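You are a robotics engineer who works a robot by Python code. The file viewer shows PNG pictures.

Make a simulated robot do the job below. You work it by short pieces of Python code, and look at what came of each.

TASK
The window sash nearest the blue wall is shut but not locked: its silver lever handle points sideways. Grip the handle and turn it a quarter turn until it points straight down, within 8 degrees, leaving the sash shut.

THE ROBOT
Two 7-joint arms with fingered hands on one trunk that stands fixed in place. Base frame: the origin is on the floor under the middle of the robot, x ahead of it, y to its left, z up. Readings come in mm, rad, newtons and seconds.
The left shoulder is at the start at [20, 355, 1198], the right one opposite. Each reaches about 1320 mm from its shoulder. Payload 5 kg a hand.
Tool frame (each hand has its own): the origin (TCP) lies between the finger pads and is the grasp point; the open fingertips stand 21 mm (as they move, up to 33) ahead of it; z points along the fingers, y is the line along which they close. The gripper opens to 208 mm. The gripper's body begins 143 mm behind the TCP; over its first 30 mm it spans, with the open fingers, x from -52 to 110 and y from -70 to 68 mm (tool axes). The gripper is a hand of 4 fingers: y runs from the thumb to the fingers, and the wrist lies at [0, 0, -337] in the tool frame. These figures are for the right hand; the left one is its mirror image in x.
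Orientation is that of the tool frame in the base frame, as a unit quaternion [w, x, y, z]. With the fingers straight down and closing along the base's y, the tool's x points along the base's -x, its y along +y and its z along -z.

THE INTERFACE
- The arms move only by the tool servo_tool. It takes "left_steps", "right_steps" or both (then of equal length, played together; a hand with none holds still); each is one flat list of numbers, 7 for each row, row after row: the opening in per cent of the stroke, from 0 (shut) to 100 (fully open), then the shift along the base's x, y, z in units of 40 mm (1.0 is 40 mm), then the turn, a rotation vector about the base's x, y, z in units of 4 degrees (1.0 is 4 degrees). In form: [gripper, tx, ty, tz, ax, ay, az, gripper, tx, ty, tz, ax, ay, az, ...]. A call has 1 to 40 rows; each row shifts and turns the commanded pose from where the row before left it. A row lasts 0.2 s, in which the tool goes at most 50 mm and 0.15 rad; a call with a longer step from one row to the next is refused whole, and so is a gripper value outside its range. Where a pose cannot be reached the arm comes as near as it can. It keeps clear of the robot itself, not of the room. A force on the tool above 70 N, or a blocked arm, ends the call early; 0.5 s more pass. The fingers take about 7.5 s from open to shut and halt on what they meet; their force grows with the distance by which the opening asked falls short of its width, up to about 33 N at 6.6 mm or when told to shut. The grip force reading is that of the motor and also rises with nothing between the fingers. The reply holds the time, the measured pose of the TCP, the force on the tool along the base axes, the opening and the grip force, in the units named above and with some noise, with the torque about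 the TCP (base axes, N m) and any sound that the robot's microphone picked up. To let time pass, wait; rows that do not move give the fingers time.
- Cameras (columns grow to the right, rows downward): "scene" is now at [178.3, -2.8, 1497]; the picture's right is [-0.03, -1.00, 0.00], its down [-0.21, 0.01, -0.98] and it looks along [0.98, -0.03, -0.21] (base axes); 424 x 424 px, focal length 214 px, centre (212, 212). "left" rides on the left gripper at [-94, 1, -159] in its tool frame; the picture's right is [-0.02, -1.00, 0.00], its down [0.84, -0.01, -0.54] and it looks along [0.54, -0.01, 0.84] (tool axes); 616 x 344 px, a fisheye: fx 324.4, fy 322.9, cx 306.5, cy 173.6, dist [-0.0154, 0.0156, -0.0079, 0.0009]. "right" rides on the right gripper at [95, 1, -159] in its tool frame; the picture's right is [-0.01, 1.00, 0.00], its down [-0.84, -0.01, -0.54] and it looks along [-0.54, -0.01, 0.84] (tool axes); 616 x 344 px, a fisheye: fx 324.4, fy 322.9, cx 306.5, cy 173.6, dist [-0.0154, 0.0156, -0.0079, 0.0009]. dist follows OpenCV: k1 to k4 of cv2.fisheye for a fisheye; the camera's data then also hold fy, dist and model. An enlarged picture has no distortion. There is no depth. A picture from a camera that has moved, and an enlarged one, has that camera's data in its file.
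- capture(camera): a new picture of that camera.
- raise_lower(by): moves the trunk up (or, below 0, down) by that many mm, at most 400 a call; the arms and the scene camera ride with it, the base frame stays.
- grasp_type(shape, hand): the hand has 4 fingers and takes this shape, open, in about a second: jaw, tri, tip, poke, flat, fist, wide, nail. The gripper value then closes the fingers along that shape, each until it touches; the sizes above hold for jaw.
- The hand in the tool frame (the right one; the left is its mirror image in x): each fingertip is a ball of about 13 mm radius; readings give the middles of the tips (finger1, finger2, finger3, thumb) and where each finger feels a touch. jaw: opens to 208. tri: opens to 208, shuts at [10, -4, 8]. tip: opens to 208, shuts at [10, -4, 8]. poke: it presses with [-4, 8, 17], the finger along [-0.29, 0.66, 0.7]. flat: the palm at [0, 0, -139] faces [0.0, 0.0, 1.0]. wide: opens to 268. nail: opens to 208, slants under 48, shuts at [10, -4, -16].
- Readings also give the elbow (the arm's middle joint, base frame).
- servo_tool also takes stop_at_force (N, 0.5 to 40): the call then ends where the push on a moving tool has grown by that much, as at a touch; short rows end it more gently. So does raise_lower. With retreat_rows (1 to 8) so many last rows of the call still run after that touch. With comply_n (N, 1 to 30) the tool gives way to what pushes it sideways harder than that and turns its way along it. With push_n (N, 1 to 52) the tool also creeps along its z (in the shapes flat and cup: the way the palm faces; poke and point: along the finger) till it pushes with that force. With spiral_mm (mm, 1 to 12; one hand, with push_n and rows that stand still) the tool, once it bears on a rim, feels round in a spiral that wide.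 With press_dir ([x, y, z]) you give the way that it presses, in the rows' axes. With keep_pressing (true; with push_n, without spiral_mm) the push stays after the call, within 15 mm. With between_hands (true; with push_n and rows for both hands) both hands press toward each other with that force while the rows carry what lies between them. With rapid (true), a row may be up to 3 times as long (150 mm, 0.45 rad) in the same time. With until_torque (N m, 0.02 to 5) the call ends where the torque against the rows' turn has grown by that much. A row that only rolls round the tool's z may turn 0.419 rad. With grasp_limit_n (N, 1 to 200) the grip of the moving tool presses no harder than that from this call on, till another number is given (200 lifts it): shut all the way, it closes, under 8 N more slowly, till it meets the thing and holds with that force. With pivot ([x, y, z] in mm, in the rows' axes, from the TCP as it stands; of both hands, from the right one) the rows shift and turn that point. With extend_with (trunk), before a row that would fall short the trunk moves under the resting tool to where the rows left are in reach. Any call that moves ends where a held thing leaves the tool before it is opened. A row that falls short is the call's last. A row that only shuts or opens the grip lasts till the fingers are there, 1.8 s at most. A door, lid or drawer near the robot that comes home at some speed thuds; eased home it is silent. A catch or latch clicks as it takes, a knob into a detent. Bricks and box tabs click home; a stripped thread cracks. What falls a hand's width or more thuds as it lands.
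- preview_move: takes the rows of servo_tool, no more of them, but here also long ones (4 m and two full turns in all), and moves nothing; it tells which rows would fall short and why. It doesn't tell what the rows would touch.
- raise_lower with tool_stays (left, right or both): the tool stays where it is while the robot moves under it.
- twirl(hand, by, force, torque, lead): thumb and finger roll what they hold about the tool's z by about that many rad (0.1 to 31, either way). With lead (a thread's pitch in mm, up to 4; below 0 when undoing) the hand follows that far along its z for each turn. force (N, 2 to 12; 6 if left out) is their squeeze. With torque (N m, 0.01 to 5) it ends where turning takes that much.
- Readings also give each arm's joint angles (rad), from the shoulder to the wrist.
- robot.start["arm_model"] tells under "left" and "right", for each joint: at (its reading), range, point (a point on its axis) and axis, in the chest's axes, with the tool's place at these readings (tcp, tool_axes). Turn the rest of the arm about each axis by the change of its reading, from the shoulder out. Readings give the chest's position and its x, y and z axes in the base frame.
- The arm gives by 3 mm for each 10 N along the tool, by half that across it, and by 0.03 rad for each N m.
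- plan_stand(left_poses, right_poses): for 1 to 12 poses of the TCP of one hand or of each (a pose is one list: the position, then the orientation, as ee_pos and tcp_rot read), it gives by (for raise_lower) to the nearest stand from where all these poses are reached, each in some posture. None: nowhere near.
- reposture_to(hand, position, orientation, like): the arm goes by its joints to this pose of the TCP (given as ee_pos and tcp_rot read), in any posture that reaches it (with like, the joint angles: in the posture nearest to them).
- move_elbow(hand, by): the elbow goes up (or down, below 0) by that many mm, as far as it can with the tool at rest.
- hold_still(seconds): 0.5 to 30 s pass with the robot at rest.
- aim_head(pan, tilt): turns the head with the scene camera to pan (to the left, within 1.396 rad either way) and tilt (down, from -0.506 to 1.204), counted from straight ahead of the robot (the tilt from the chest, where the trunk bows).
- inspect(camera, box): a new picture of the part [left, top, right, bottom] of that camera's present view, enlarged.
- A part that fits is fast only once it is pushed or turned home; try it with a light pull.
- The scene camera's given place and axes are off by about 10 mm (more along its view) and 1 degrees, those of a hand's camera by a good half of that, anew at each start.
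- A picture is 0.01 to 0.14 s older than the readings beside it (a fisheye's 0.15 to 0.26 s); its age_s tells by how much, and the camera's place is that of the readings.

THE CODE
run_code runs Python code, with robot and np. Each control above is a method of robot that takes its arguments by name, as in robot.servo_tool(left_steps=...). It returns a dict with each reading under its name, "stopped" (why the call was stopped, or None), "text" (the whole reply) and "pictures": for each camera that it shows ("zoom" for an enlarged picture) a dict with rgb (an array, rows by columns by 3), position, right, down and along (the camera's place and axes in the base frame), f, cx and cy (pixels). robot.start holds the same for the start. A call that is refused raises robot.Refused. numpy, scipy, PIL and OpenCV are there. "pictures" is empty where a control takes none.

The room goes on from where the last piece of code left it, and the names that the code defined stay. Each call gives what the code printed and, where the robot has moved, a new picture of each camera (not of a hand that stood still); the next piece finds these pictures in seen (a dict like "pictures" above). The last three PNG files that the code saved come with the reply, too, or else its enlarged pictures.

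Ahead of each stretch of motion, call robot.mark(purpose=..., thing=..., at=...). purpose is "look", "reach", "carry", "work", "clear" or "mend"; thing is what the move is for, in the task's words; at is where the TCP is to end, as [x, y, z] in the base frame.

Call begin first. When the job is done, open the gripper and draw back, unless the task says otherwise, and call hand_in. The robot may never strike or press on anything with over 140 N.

Request:
begin()

```text
The code runs in /workdir/runs/start0.
time_s: 0.0
left_ee_pos: [495.9, 280.7, 1565.6]
left_tcp_rot: [0.001, -0.084, 0.997, 0.0]
left_ft_force: [-0.4, -0.1, 0.3]
left_torque: [0.0, -0.02, 0.04]
left_finger_gap: 208.0
left_grip_force: 0.0
left_shape: jaw
left_fingertips: [[-28.6, 117.5, 8.2], [28.9, 116.5, 7.9], [28.8, -116.9, 7.8], [-28.4, -116.8, 8.1]]
left_joint angles: [2.934, 0.337, -2.342, 1.189, -0.426, 2.011, -0.812]
left_elbow: [143.2, 499.8, 1671.2]
right_ee_pos: [449.3, -129.5, 1532.8]
right_tcp_rot: [0.0, -0.083, 0.997, 0.0]
right_ft_force: [-0.3, -0.3, 0.9]
right_torque: [-0.02, 0.03, 0.02]
right_finger_gap: 207.8
right_grip_force: 0.0
right_shape: jaw
right_fingertips: [[29.2, 115.8, 8.8], [-28.4, 116.2, 9.1], [-28.8, -115.3, 10.0], [29.4, -116.8, 8.1]]
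right_joint angles: [2.735, 0.321, -1.84, 1.29, -0.527, 1.99, 2.456]
right_elbow: [223.2, -481.7, 1648.3]
trunk travel left (down, up): [-576.0, 45.0]
chest position: [-0.2, 0.4, 1198.7]
chest axes: [[1.0, 0.0, -0.0007], [0.0, 1.0, 0.0], [0.0007, 0.0, 1.0]]
head pan, tilt: [-0.026, 0.211]
at 0 s; pictures: scene, right, left
```

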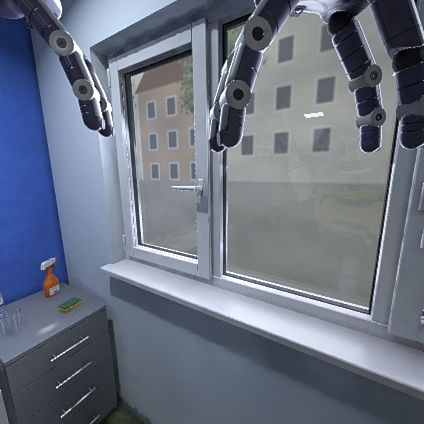

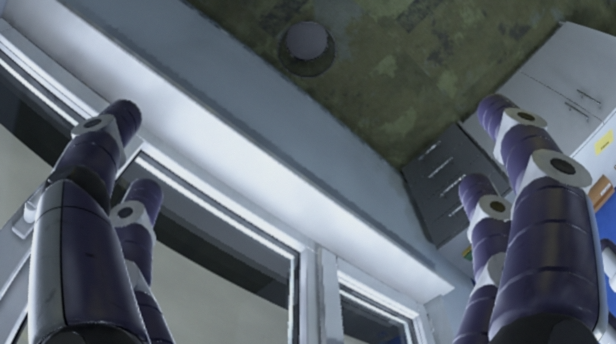

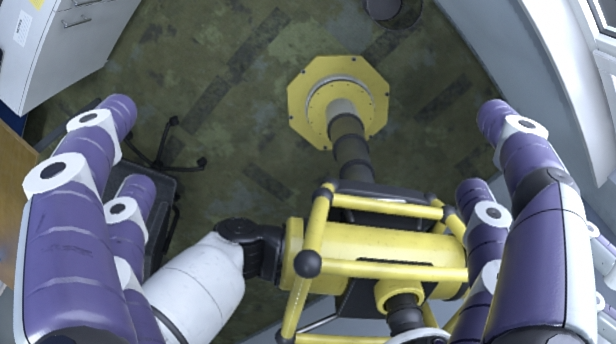

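```python
s=robot.start
print(s.keys())
for k,v in s['pictures'].items():
    print(k,{a:b for a,b in v.items() if a!='rgb'})
print(s['arm_model'])
r=robot.inspect(camera='scene',box=[160,155,230,225])
z1=r['pictures']['zoom']
print({a:b for a,b in z1.items() if a!='rgb'}, z1['rgb'].shape)
r=robot.inspect(camera='scene',box=[80,20,340,300])
z2=r['pictures']['zoom']
print({a:b for a,b in z2.items() if a!='rgb'}, z2['rgb'].shape)
```

```text
dict_keys(['stopped', 'text', 'time_s', 'left_ee_pos', 'left_tcp_rot', 'left_ft_force', 'left_torque', 'left_finger_gap', 'left_grip_force', 'left_shape', 'left_fingertips', 'left_joint angles', 'left_elbow', 'right_ee_pos', 'right_tcp_rot', 'right_ft_force', 'right_torque', 'right_finger_gap', 'right_grip_force', 'right_shape', 'right_fingertips', 'right_joint angles', 'right_elbow', 'trunk travel left (down, up)', 'chest position', 'chest axes', 'head pan, tilt', 'pictures', 'arm_model'])
scene {'position': array([ 178.3,   -2.8, 1497. ]), 'right': array([-0.0257, -0.9997,  0.    ]), 'down': array([-0.2101,  0.0054, -0.9777]), 'along': array([ 0.9773, -0.0251, -0.2102]), 'f': 214.2, 'cx': 212.0, 'cy': 212.0, 'age_s': 0.023}
right {'position': array([ 357.2, -143.4, 1691.4]), 'right': array([-0.1512,  0.9885,  0.0018]), 'down': array([0.833 , 0.1263, 0.5386]), 'along': array([ 0.5323,  0.0829, -0.8425]), 'f': 324.4, 'cx': 306.5, 'cy': 173.6, 'fy': 322.9, 'dist': array([-0.0154,  0.0156, -0.0079,  0.0009]), 'model': 'fisheye', 'age_s': 0.189}
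left {'position': array([ 589.4,  299.7, 1726.5]), 'right': array([ 0.1799, -0.9837, -0.0017]), 'down': array([-0.8292, -0.1526,  0.5376]), 'along': array([-0.5292, -0.0953, -0.8431]), 'f': 324.4, 'cx': 306.5, 'cy': 173.6, 'fy': 322.9, 'dist': array([-0.0154,  0.0156, -0.0079,  0.0009]), 'model': 'fisheye', 'age_s': 0.2}
{'left': {'at': [2.93355, 0.33632, -2.34153, 1.18822, -0.42569, 2.00992, -0.8121], 'range': [[-1.15192, 2.96706], [-0.40143, 2.56563], [-2.56563, 2.56563], [0.03491, 2.51327], [-2.86234, 2.86234], [-2.00713, 2.00713], [-3.00197, 3.00197]], 'point': [[20.0, 268.6, 0.0], [20.0, 355.3, 0.0], [49.8, 405.8, 141.2], [146.6, 498.3, 473.9], [256.1, 443.1, 568.7], [496.2, 281.5, 705.0], [496.3, 281.5, 650.0]], 'axis': [[0.0, -1.0, 0.0], [-0.9784, 0.0, 0.2066], [-0.195, -0.33, -0.9236], [0.6544, 0.6576, -0.3731], [-0.7505, 0.5051, -0.4261], [0.5582, 0.8297, 0.0004], [-0.0011, 0.0002, 1.0]], 'slides': [False, False, False, False, False, False, False], 'tcp': [496.6, 281.4, 367.9], 'tool_axes': [[-0.9862, -0.1657, -0.001], [-0.1657, 0.9862, -0.0004], [0.0011, -0.0002, -1.0]]}, 'right': {'at': [2.73476, 0.32027, -1.84028, 1.29032, -0.52691, 1.98933, 2.45515], 'range': [[-1.15192, 2.96706], [-0.40143, 2.56563], [-2.56563, 2.56563], [0.03491, 2.51327], [-2.86234, 2.86234], [-2.00713, 2.00713], [-3.00197, 3.00197]], 'point': [[20.0, -268.6, 0.0], [20.0, -355.3, 0.0], [77.5, -403.4, 133.3], [225.0, -481.7, 450.6], [303.1, -383.2, 541.4], [448.4, -129.8, 671.8], [448.4, -129.8, 616.8]], 'axis': [[0.0, -1.0, 0.0], [0.9183, 0.0, -0.3958], [0.3757, -0.3148, 0.8716], [-0.852, 0.2526, 0.4585], [0.4543, 0.7921, 0.4078], [-0.8673, 0.4978, -0.0008], [0.0014, 0.0009, -1.0]], 'slides': [False, False, False, False, False, False, False], 'tcp': [448.9, -129.5, 334.7], 'tool_axes': [[-0.9863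, -0.1647, -0.0016], [-0.1647, 0.9864, 0.0007], [0.0014, 0.0009, -1.0]]}}
{'position': array([ 178.3,   -2.8, 1497. ]), 'right': array([-0.0257, -0.9997,  0.    ]), 'down': array([-0.2101,  0.0054, -0.9777]), 'along': array([ 0.9773, -0.0251, -0.2102]), 'f': 1297.5, 'cx': 315.0, 'cy': 345.3, 'age_s': 0.023} (424, 424, 3)
{'position': array([ 178.3,   -2.8, 1497. ]), 'right': array([-0.0257, -0.9997,  0.    ]), 'down': array([-0.2101,  0.0054, -0.9777]), 'along': array([ 0.9773, -0.0251, -0.2102]), 'f': 324.4, 'cx': 215.0, 'cy': 290.7, 'age_s': 0.023} (424, 424, 3)
at 0 s; pictures: 002_zoom.png, 003_zoom.png
```

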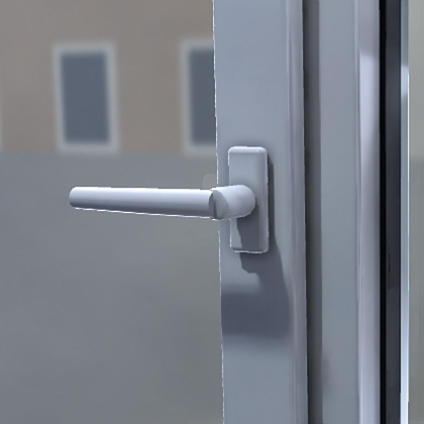

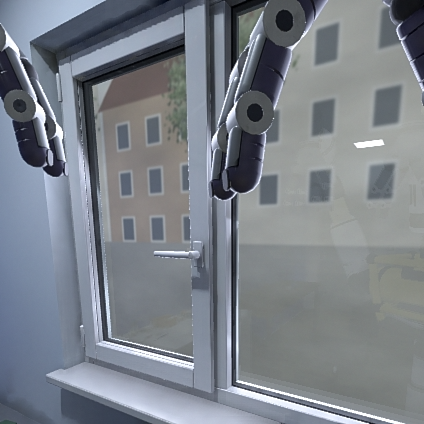

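```python
from PIL import Image
import cv2
def save(p,name,scale=1):
    im=Image.fromarray(p['rgb'])
    if scale!=1: im=im.resize((im.width*scale,im.height*scale),Image.LANCZOS)
    im.save(name)
def meta(p): return {a:b for a,b in p.items() if a!='rgb'}
zs=robot.inspect(camera='scene',box=[90,190,240,340])['pictures']['zoom']
zr=robot.inspect(camera='right',box=[270,210,470,344])['pictures']['zoom']
print(meta(zs),zs['rgb'].shape);print(meta(zr),zr['rgb'].shape)
save(zs,'zs.png',2);save(zr,'zr.png',2)
```

```text
{'position': array([ 178.3,   -2.8, 1497. ]), 'right': array([-0.0257, -0.9997,  0.    ]), 'down': array([-0.2101,  0.0054, -0.9777]), 'along': array([ 0.9773, -0.0251, -0.2102]), 'f': 605.5, 'cx': 344.9, 'cy': 62.2, 'age_s': 0.023} (424, 424, 3)
{'position': array([ 357.2, -143.4, 1691.4]), 'right': array([-0.1512,  0.9885,  0.0018]), 'down': array([0.833 , 0.1263, 0.5386]), 'along': array([ 0.5323,  0.0829, -0.8425]), 'f': 823.6, 'cx': 103.2, 'cy': -7.4, 'age_s': 0.189} (616, 616, 3)
at 0 s; pictures: zs.png, zr.png
```

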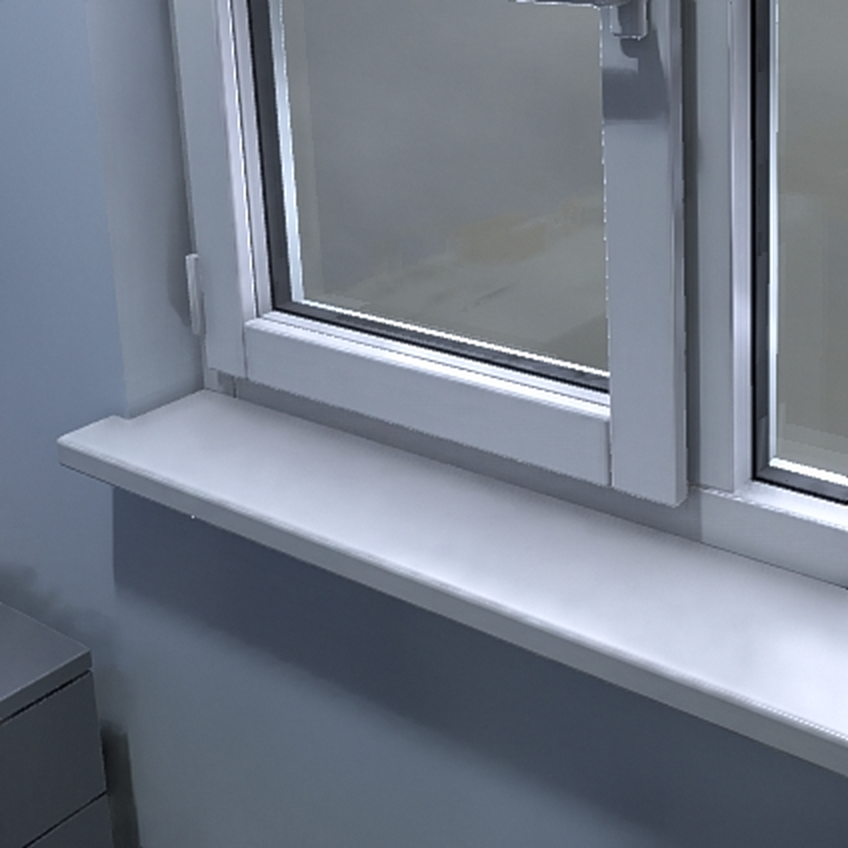

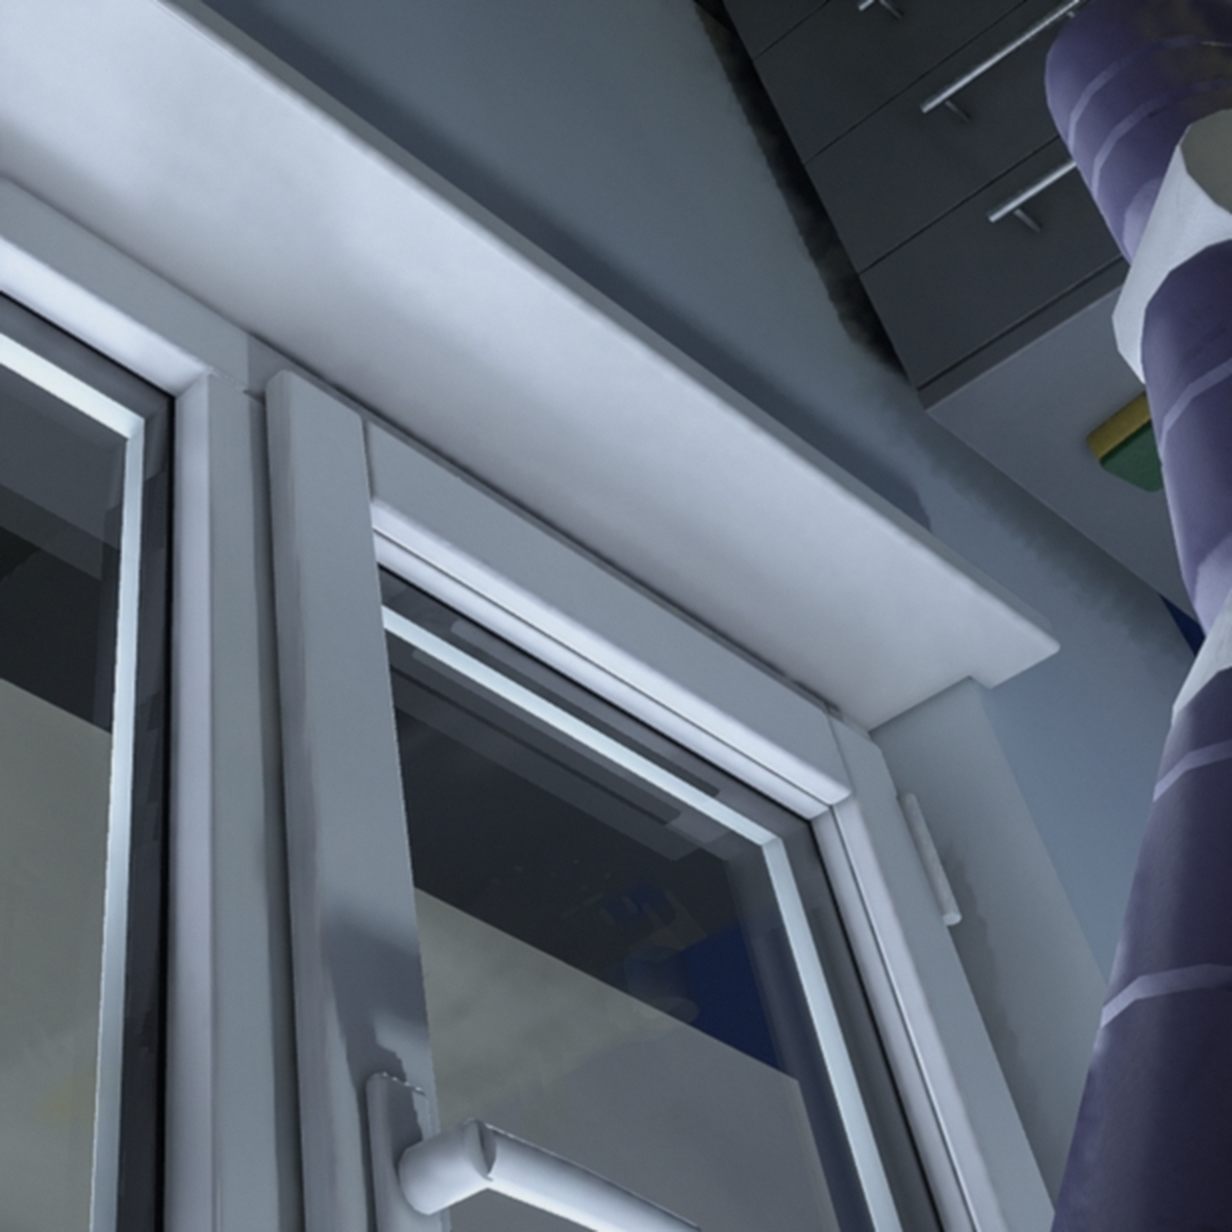

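```python
def ray(p,u,v):
    d=p['right']*(u-p['cx'])/p['f']+p['down']*(v-p['cy'])/p.get('fy',p['f'])+p['along']
    return np.array(p['position'],float),d/np.linalg.norm(d)
def tri(rays):
    A=np.zeros((3,3));b=np.zeros(3)
    for o,d in rays:
        M=np.eye(3)-np.outer(d,d);A+=M;b+=M@o
    x=np.linalg.solve(A,b)
    return x,[round(float(np.linalg.norm(np.cross(x-o,d))),1) for o,d in rays]
def h(u,v,s=2): return (u+0.5)/s-0.5,(v+0.5)/s-0.5
pairs={'sill corner':((57,440),(1059,648)),'sash inner LL':((246,322),(850,794)),'sash inner LR':((610,420),(372,498)),'sash LR':((678,505),(283,369)),'glass LL':((293,299),(768,845)),'fix glass':((770,460),(143,420)),'sill notch':((130,420),(972,678)),'plate bottom':((630,38),(398,1080))}
for k,(a,b) in pairs.items():
    print(k,tri([ray(zs,*h(*a)),ray(zr,*h(*b))]))
try:
    zr2=robot.inspect(camera='right',box=[290,330,410,344])['pictures']['zoom']
    print(meta(zr2)); save(zr2,'zr2.png',2)
except Exception as e: print(e)
save(z1,'z1.png',3)
```

```text
sill corner (array([1255.76580929,  581.37039562,  970.99579178]), [13.0, 13.0])
sash inner LL (array([1281.43402605,  403.35113651, 1077.78339664]), [12.7, 12.7])
sash inner LR (array([1049.04674644,   45.71472195, 1082.60837394]), [10.5, 10.5])
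sash LR (array([1014.73027216,   -6.65452116, 1028.59095077]), [9.8, 9.8])
glass LL (array([1360.09739367,  380.65228565, 1070.00897479]), [10.4, 10.4])
fix glass (array([1047.96970501,  -79.71512636, 1046.50791916]), [8.9, 8.9])
sill notch (array([1285.96695914,  526.22024954,  977.62287971]), [14.9, 14.9])
plate bottom (array([1023.22170588,   25.05671399, 1383.52393801]), [9.1, 9.1])
{'position': array([ 357.2, -143.4, 1691.4]), 'right': array([-0.1512,  0.9885,  0.0018]), 'down': array([0.833 , 0.1263, 0.5386]), 'along': array([ 0.5323,  0.0829, -0.8425]), 'f': 1449.8, 'cx': 81.4, 'cy': -517.4, 'age_s': 0.189}
at 0 s; pictures: zr2.png, z1.png
```

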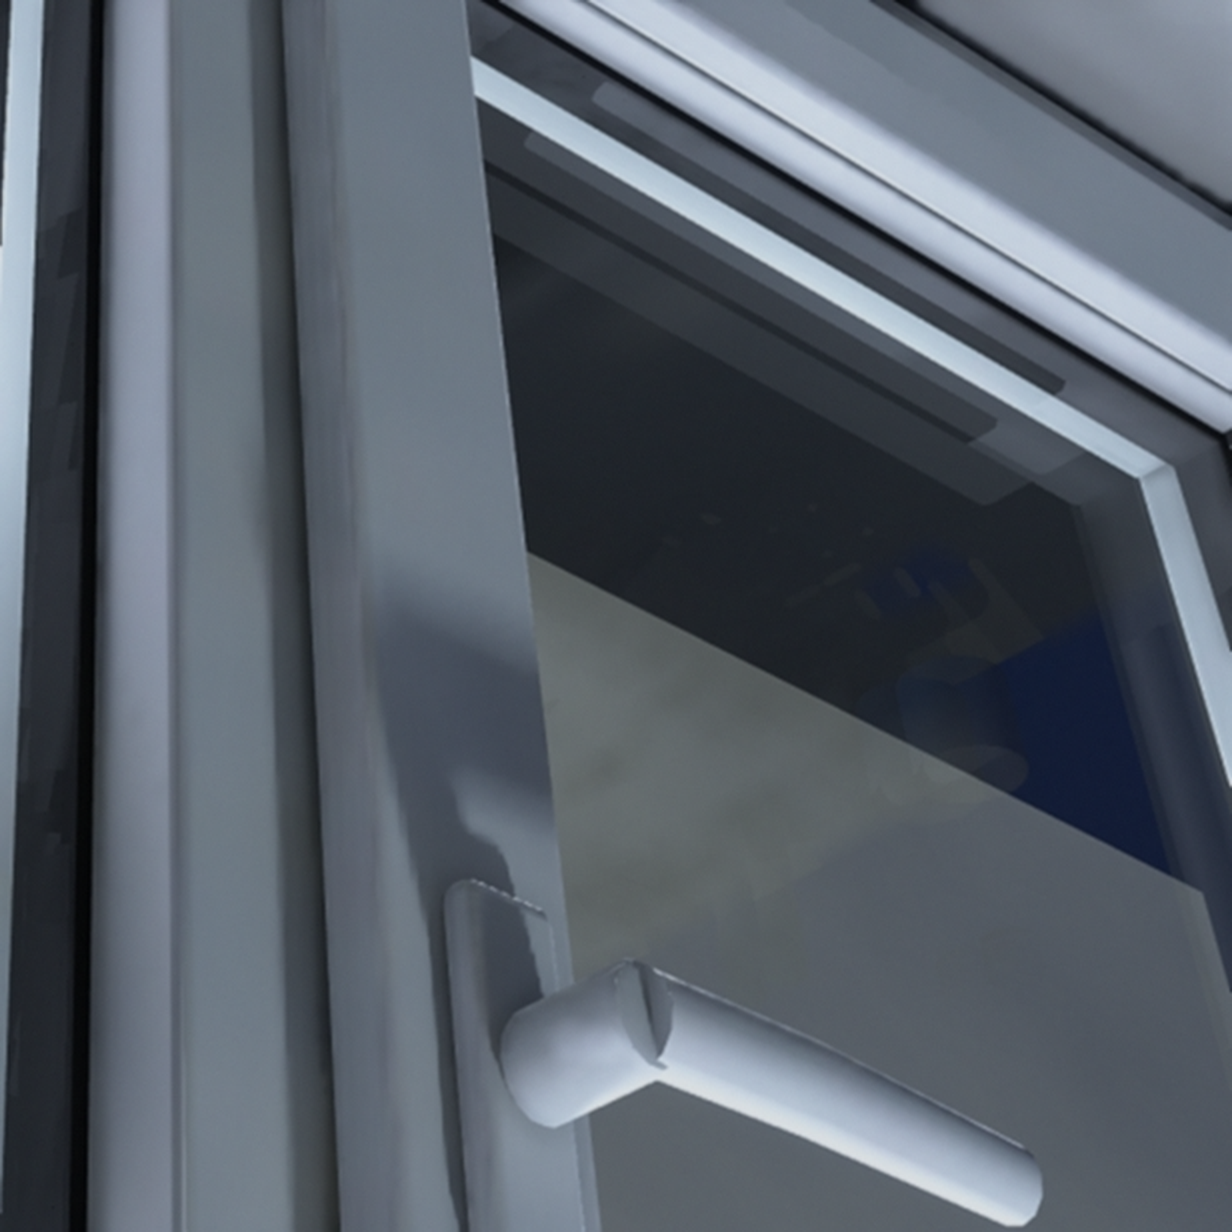

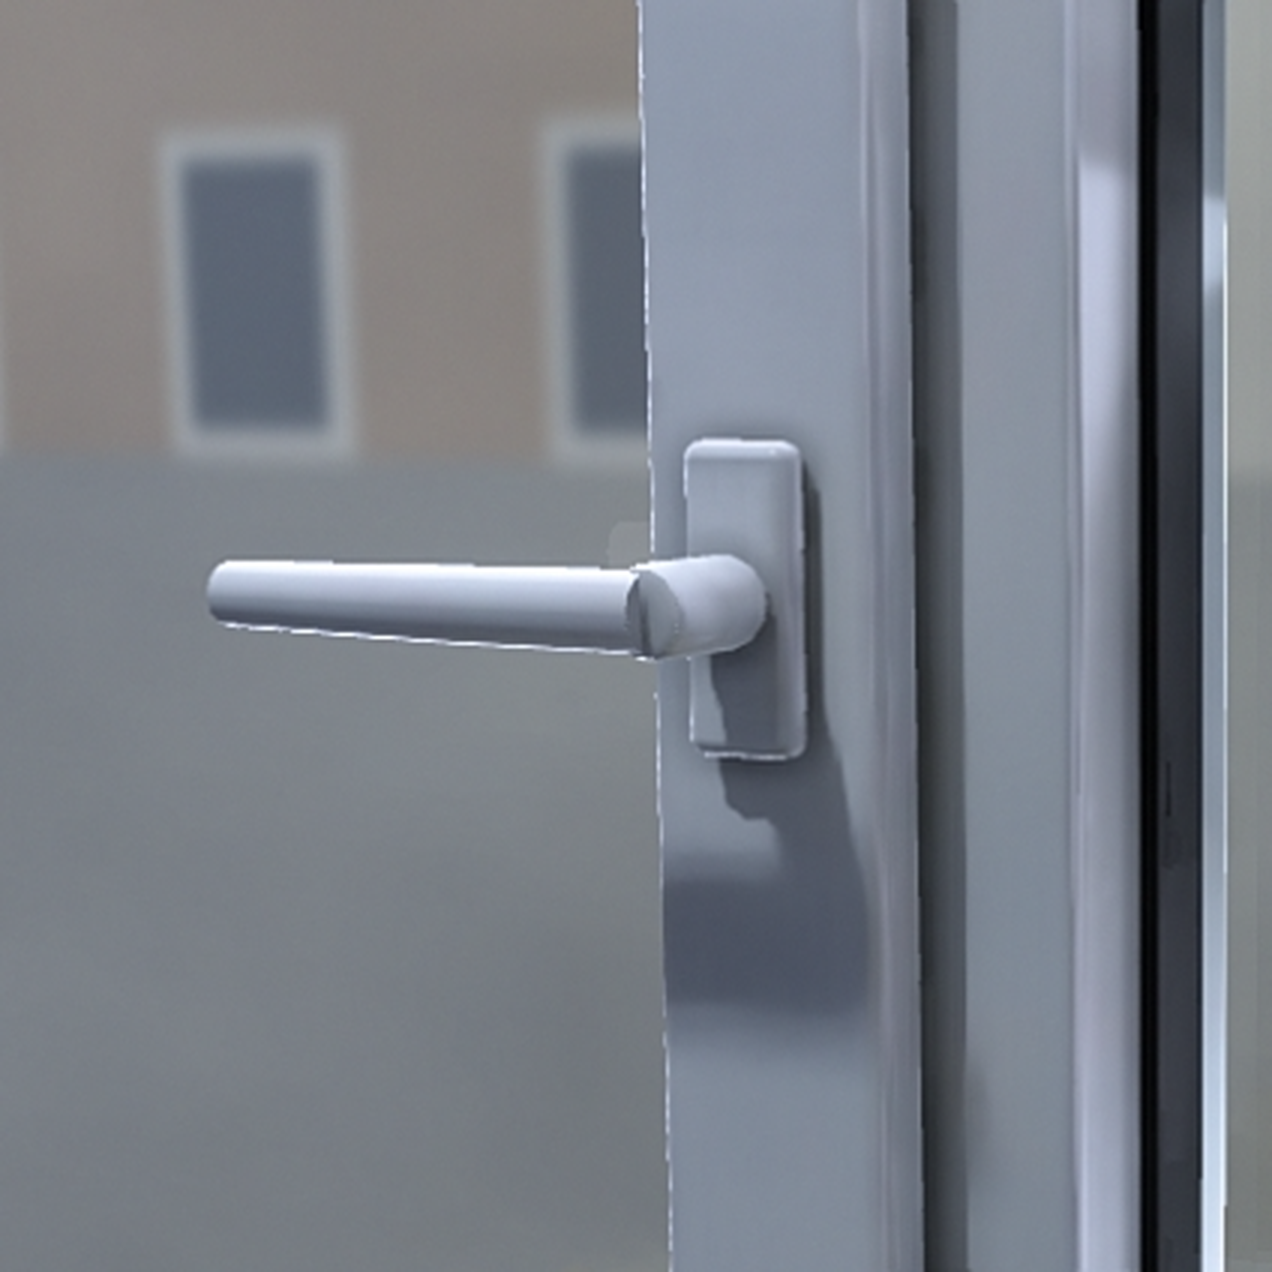

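```python
pairs2={'elbow':((643,613),(645,1012)),'tip':((219,593),(1025,1188)),'neck base':((733,601),(541,1063)),'plate bottom':((740,753),(508,897))}
for k,(a,b) in pairs2.items():
    print(k,tri([ray(z1,*h(*a,3)),ray(zr2,*h(*b))]))
def hdir(p,a,b):
    n=np.cross(ray(p,*a)[1],ray(p,*b)[1]); d=np.cross(n,[0,0,1]); d/=np.linalg.norm(d)
    if d[1]<0:d=-d
    return d,np.degrees(np.arctan2(d[1],d[0]))
print(hdir(zs,h(57,440),h(847,742)))
print(hdir(zs,h(246,322),h(610,420)))
print(hdir(zr,h(1059,648),h(160,0)))
print(hdir(zr,h(850,794),h(372,498)))
print(hdir(z2,(79,75),(184,33)))
zz=robot.inspect(camera='scene',box=[0,0,424,424])['pictures']['zoom'];save(zz,'zz.png',3)
```

```text
elbow (array([ 993.86102933,   45.88388476, 1417.63021424]), [8.0, 8.0])
tip (array([1061.35709039,  145.56274494, 1416.73184566]), [9.5, 9.5])
neck base (array([1015.18876116,   28.44990166, 1418.53829587]), [9.0, 9.0])
plate bottom (array([1024.44775527,   27.42049652, 1384.10895968]), [8.7, 8.7])
(array([ 0.52323292,  0.85218972, -0.        ]), np.float64(58.45063970425466))
(array([ 0.52240583,  0.85269698, -0.        ]), np.float64(58.50623111976087))
(array([ 0.53625345,  0.84405701, -0.        ]), np.float64(57.571043008733064))
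(array([ 0.53767544,  0.8431519 , -0.        ]), np.float64(57.47446421958125))
(array([ 0.57347136,  0.81922561, -0.        ]), np.float64(55.00734957828162))
at 0 s; pictures: zz.png
```

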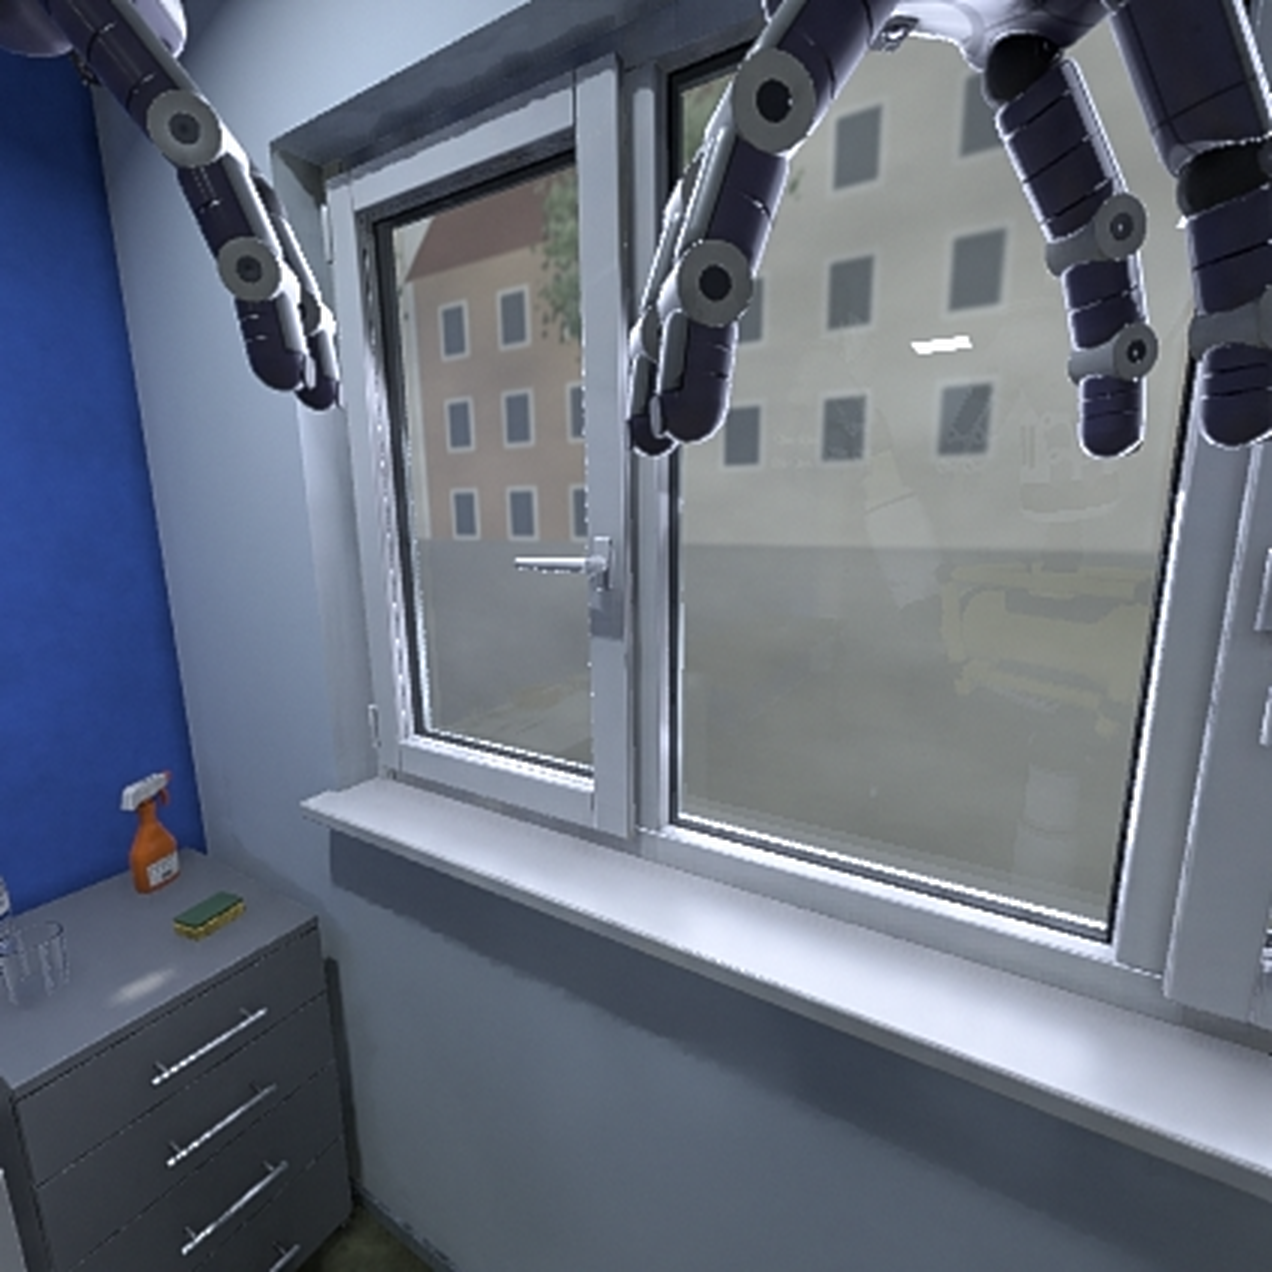

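```python
from scipy.spatial.transform import Rotation as Rot
def q2R(q): return Rot.from_quat([q[1],q[2],q[3],q[0]])
def R2q(R): q=R.as_quat(); return [q[3],q[0],q[1],q[2]]
a=np.radians(57.8); w=np.array([np.cos(a),np.sin(a),0]); n=np.array([w[1],-w[0],0]); up=np.array([0,0,1.])
E=np.array([994,46,1418.]); G=E+70*w
p0=np.array(s['left_ee_pos']);R0=q2R(s['left_tcp_rot'])
def row(g,dp,rv): return [float(g)]+list(np.array(dp)/40.)+list(np.degrees(rv)/4.)
for sg in (1,-1):
    Rg=Rot.from_matrix(np.c_[sg*w,sg*up,n])
    rv=(Rg*R0.inv()).as_rotvec(); print(sg,np.degrees(np.linalg.norm(rv)),rv)
    P=G-150*n
    rows=[];N=24
    for i in range(N): rows+=row(35,(P-p0)/N,rv/N)
    for i in range(4): rows+=row(35,150*n/4,[0,0,0])
    prev=G
    for i in range(1,10):
        q=E+Rot.from_rotvec(-n*np.radians(10*i)).apply(G-E); rows+=row(35,q-prev,-n*np.radians(10)); prev=q
    r=robot.preview_move(left_steps=rows); print(r['text'])
```

```text
1 146.3832085231939 [ 1.04918552 -1.56885269 -1.72199488]
every row is in reach
left fingertips at the last pose, as now bent (base frame): [[1064.0, 141.0, 1378.0], [1064.0, 141.0, 1320.0], [939.0, -57.0, 1320.0], [939.0, -57.0, 1378.0]]
-1 99.53469954186149 [-1.33918124 -0.89173514  0.65520568]
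every row is in reach
left fingertips at the last pose, as now bent (base frame): [[939.0, -57.0, 1320.0], [939.0, -57.0, 1378.0], [1063.0, 141.0, 1379.0], [1064.0, 141.0, 1321.0]]
at 0 s; pictures: scene
```

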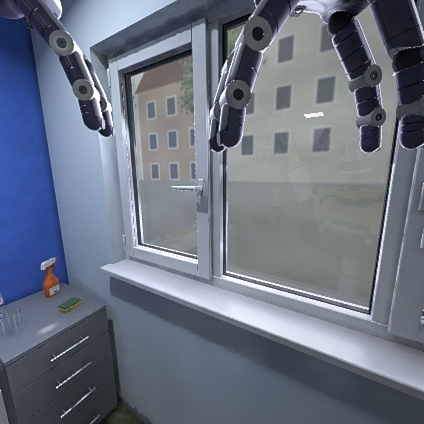

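```python
M=s['arm_model']['left']; chest=np.array(s['chest position'])
def fk(q):
    T=np.eye(4);pts=[]
    for i in range(7):
        ax=np.array(M['axis'][i]);pt=np.array(M['point'][i])
        pts.append(T[:3,:3]@pt+T[:3,3]+chest)
        Ri=Rot.from_rotvec(ax/np.linalg.norm(ax)*(q[i]-M['at'][i])).as_matrix()
        Ti=np.eye(4);Ti[:3,:3]=Ri;Ti[:3,3]=pt-Ri@pt;T=T@Ti
    return T[:3,:3]@np.array(M['tcp'])+T[:3,3]+chest, Rot.from_matrix(T[:3,:3]@np.array(M['tool_axes']).T),pts
rng=np.array(M['range'])
def ik(q,p,R):
    q=q.copy()
    for it in range(30):
        p1,R1,_=fk(q);e=np.r_[(p-p1)/1000,(R*R1.inv()).as_rotvec()*0.3]
        if np.linalg.norm(e)<1e-5:break
        J=np.zeros((6,7))
        for j in range(7):
            qq=q.copy();qq[j]+=1e-5;p2,R2,_=fk(qq);J[:,j]=np.r_[(p2-p1)/1000,(R2*R1.inv()).as_rotvec()*0.3]/1e-5
        q=np.clip(q+J.T@np.linalg.solve(J@J.T+1e-5*np.eye(6),e),rng[:,0],rng[:,1])
    return q
np.set_printoptions(precision=2,suppress=True,linewidth=150)
for sg in (1,-1):
    Rg=Rot.from_matrix(np.c_[sg*w,sg*up,n]); rv=(Rg*R0.inv()).as_rotvec(); q=np.array(M['at'])
    for i in range(1,25):
        q=ik(q,p0+(P-p0)*i/24,Rot.from_rotvec(rv*i/24)*R0)
        if i%6==0: print(sg,q,fk(q)[2][3],fk(q)[2][5])
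    for i in range(1,5): q=ik(q,P+150*n*i/4,Rg)
    print('grasp',q,fk(q)[2][3])
    for i in range(1,10):
        Rr=Rot.from_rotvec(-n*np.radians(10*i)); q=ik(q,E+Rr.apply(G-E),Rr*Rg)
    print('end',q,fk(q)[2][3])
```

```text
1 [ 2.96  0.36 -2.26  1.45 -0.8   1.62 -1.13] [ 129.5   505.94 1674.57] [ 455.61  202.07 1829.3 ]
1 [ 2.96  0.46 -2.26  1.8  -1.25  1.15 -1.26] [ 127.4   555.24 1656.59] [ 435.34  200.14 1697.83]
1 [ 2.85  0.58 -2.38  2.02 -2.02  0.69 -1.19] [ 171.    614.06 1612.76] [ 482.65  266.22 1545.57]
1 [ 2.32  0.84 -2.09  1.88 -2.86  0.34 -1.36] [ 300.3   712.28 1433.7 ] [ 619.13  364.82 1418.01]
grasp [ 2.14  0.58 -1.99  1.52 -2.86  0.27 -1.37] [ 401.96  607.64 1425.72]
end [ 1.61  0.59 -1.33  1.66 -2.66  0.58 -0.49] [ 462.72  609.05 1225.03]
-1 [ 2.93  0.49 -2.37  1.36 -0.41  1.55 -0.65] [ 142.11  573.27 1644.53] [ 515.43  359.94 1838.83]
-1 [ 2.92  0.64 -2.42  1.6  -0.45  0.99 -0.51] [ 140.88  641.02 1604.89] [ 532.72  407.89 1726.32]
-1 [ 2.85  0.7  -2.52  1.81 -0.52  0.33 -0.37] [ 166.45  667.14 1576.27] [ 562.82  411.18 1579.2 ]
-1 [ 2.63  0.62 -2.56  1.88 -0.44 -0.37 -0.37] [ 257.14  634.67 1554.93] [ 619.1   364.77 1417.95]
grasp [ 2.38  0.42 -2.41  1.52 -0.47 -0.3  -0.3 ] [ 365.81  543.07 1524.63]
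end [ 2.08  0.55 -1.99  1.66  0.09 -0.45  0.36] [ 421.11  595.23 1405.17]
at 0 s; pictures: none, as the robot has not moved
```

```python
Rg=Rot.from_matrix(np.c_[-w,-up,n]); rv=(Rg*R0.inv()).as_rotvec(); P=G-150*n
def ease(N):
    t=np.linspace(0,1,N+1); return t*t*(3-2*t)
N=25; e=ease(N); rows=[]
for i in range(N):
    d=e[i+1]-e[i]; rows+=row(100-(100-36)*(i+1)/N,(P-p0)*d,rv*d)
pv=robot.preview_move(left_steps=rows); print(pv['text'])
if 'every row' in pv['text']:
    robot.mark(purpose='reach',thing='silver lever handle',at=[float(x) for x in P])
    r=robot.servo_tool(left_steps=rows); print(r['text']); print(P,R2q(Rg))
```

```text
every row is in reach
left fingertips at the last pose, as now bent (base frame): [[928.0, 206.0, 1301.0], [897.0, 157.0, 1301.0], [897.0, 157.0, 1535.0], [928.0, 206.0, 1535.0]]
time_s: 5.6
left_ee_pos: [905.2, 186.3, 1418.7]
left_tcp_rot: [0.341, -0.341, 0.62, -0.619]
left_ft_force: [0.1, 0.8, 0.2]
left_torque: [0.0, -0.01, 0.0]
left_finger_gap: 73.1
left_grip_force: 0.1
left_shape: jaw
left_fingertips: [[-28.7, 49.4, 8.8], [28.4, 49.0, 8.3], [28.8, -49.4, 7.9], [-28.8, -50.2, 9.2]]
left_joint angles: [2.063, 0.899, -1.752, 1.876, -2.545, 0.415, 1.3]
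left_elbow: [326.3, 729.8, 1357.8]
right_ee_pos: [449.3, -129.5, 1532.9]
right_tcp_rot: [0.0, -0.083, 0.997, 0.0]
right_ft_force: [-0.9, -1.3, -0.4]
right_torque: [0.0, -0.05, 0.04]
right_finger_gap: 207.8
right_grip_force: 0.1
right_shape: jaw
right_fingertips: [[29.2, 115.8, 8.8], [-28.4, 116.2, 9.1], [-28.8, -115.3, 10.0], [29.4, -116.8, 8.1]]
right_joint angles: [2.735, 0.321, -1.84, 1.293, -0.527, 1.988, 2.456]
right_elbow: [224.8, -482.0, 1649.0]
left joints allow a turn about the tool's z of: [4.712, -3.491]
trunk travel left (down, up): [-576.0, 45.0]
chest position: [-0.5, -0.2, 1199.2]
chest axes: [[1.0, 0.0, -0.0007], [0.0, 1.0, 0.0], [0.0007, 0.0, 1.0]]
head pan, tilt: [-0.026, 0.211]
[ 904.37  185.16 1418.  ] [np.float64(0.34173225042760813), np.float64(-0.34173225042760813), np.float64(0.619046903729986), np.float64(-0.619046903729986)]
at 6 s; pictures: scene, left
```

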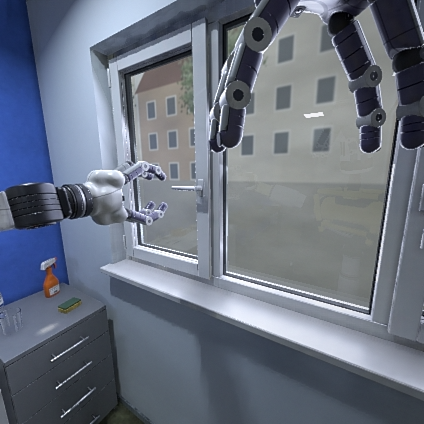

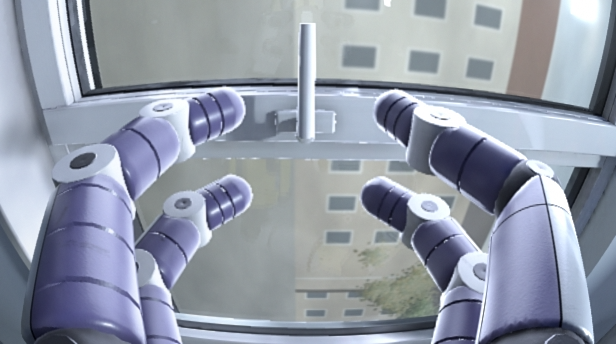

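```python
r1=r
zl=robot.inspect(camera='left',box=[236,12,376,152])['pictures']['zoom'];save(zl,'zl.png',2);print(meta(zl))
zs3=robot.inspect(camera='scene',box=[125,145,215,235])['pictures']['zoom'];save(zs3,'zs3.png',3);print(meta(zs3))
zl2=robot.inspect(camera='left',box=[166,0,446,280])['pictures']['zoom'];save(zl2,'zl2.png',2);print(meta(zl2))
```

```text
{'position': array([ 822.6,  351.8, 1419.2]), 'right': array([0.01, 0.01, 1.  ]), 'down': array([-0.91, -0.42,  0.01]), 'along': array([ 0.42, -0.91,  0.01]), 'f': 1252.3, 'cx': 310.1, 'cy': 699.8, 'age_s': 0.18}
{'position': array([ 178.2,   -2.8, 1498. ]), 'right': array([-0.03, -1.  ,  0.  ]), 'down': array([-0.21,  0.01, -0.98]), 'along': array([ 0.98, -0.03, -0.21]), 'f': 1009.2, 'cx': 409.9, 'cy': 315.6, 'age_s': 0.036}
{'position': array([ 822.6,  351.8, 1419.2]), 'right': array([0.01, 0.01, 1.  ]), 'down': array([-0.91, -0.42,  0.01]), 'along': array([ 0.42, -0.91,  0.01]), 'f': 593.0, 'cx': 309.0, 'cy': 390.6, 'age_s': 0.18}
at 6 s; pictures: zl.png, zs3.png, zl2.png
```

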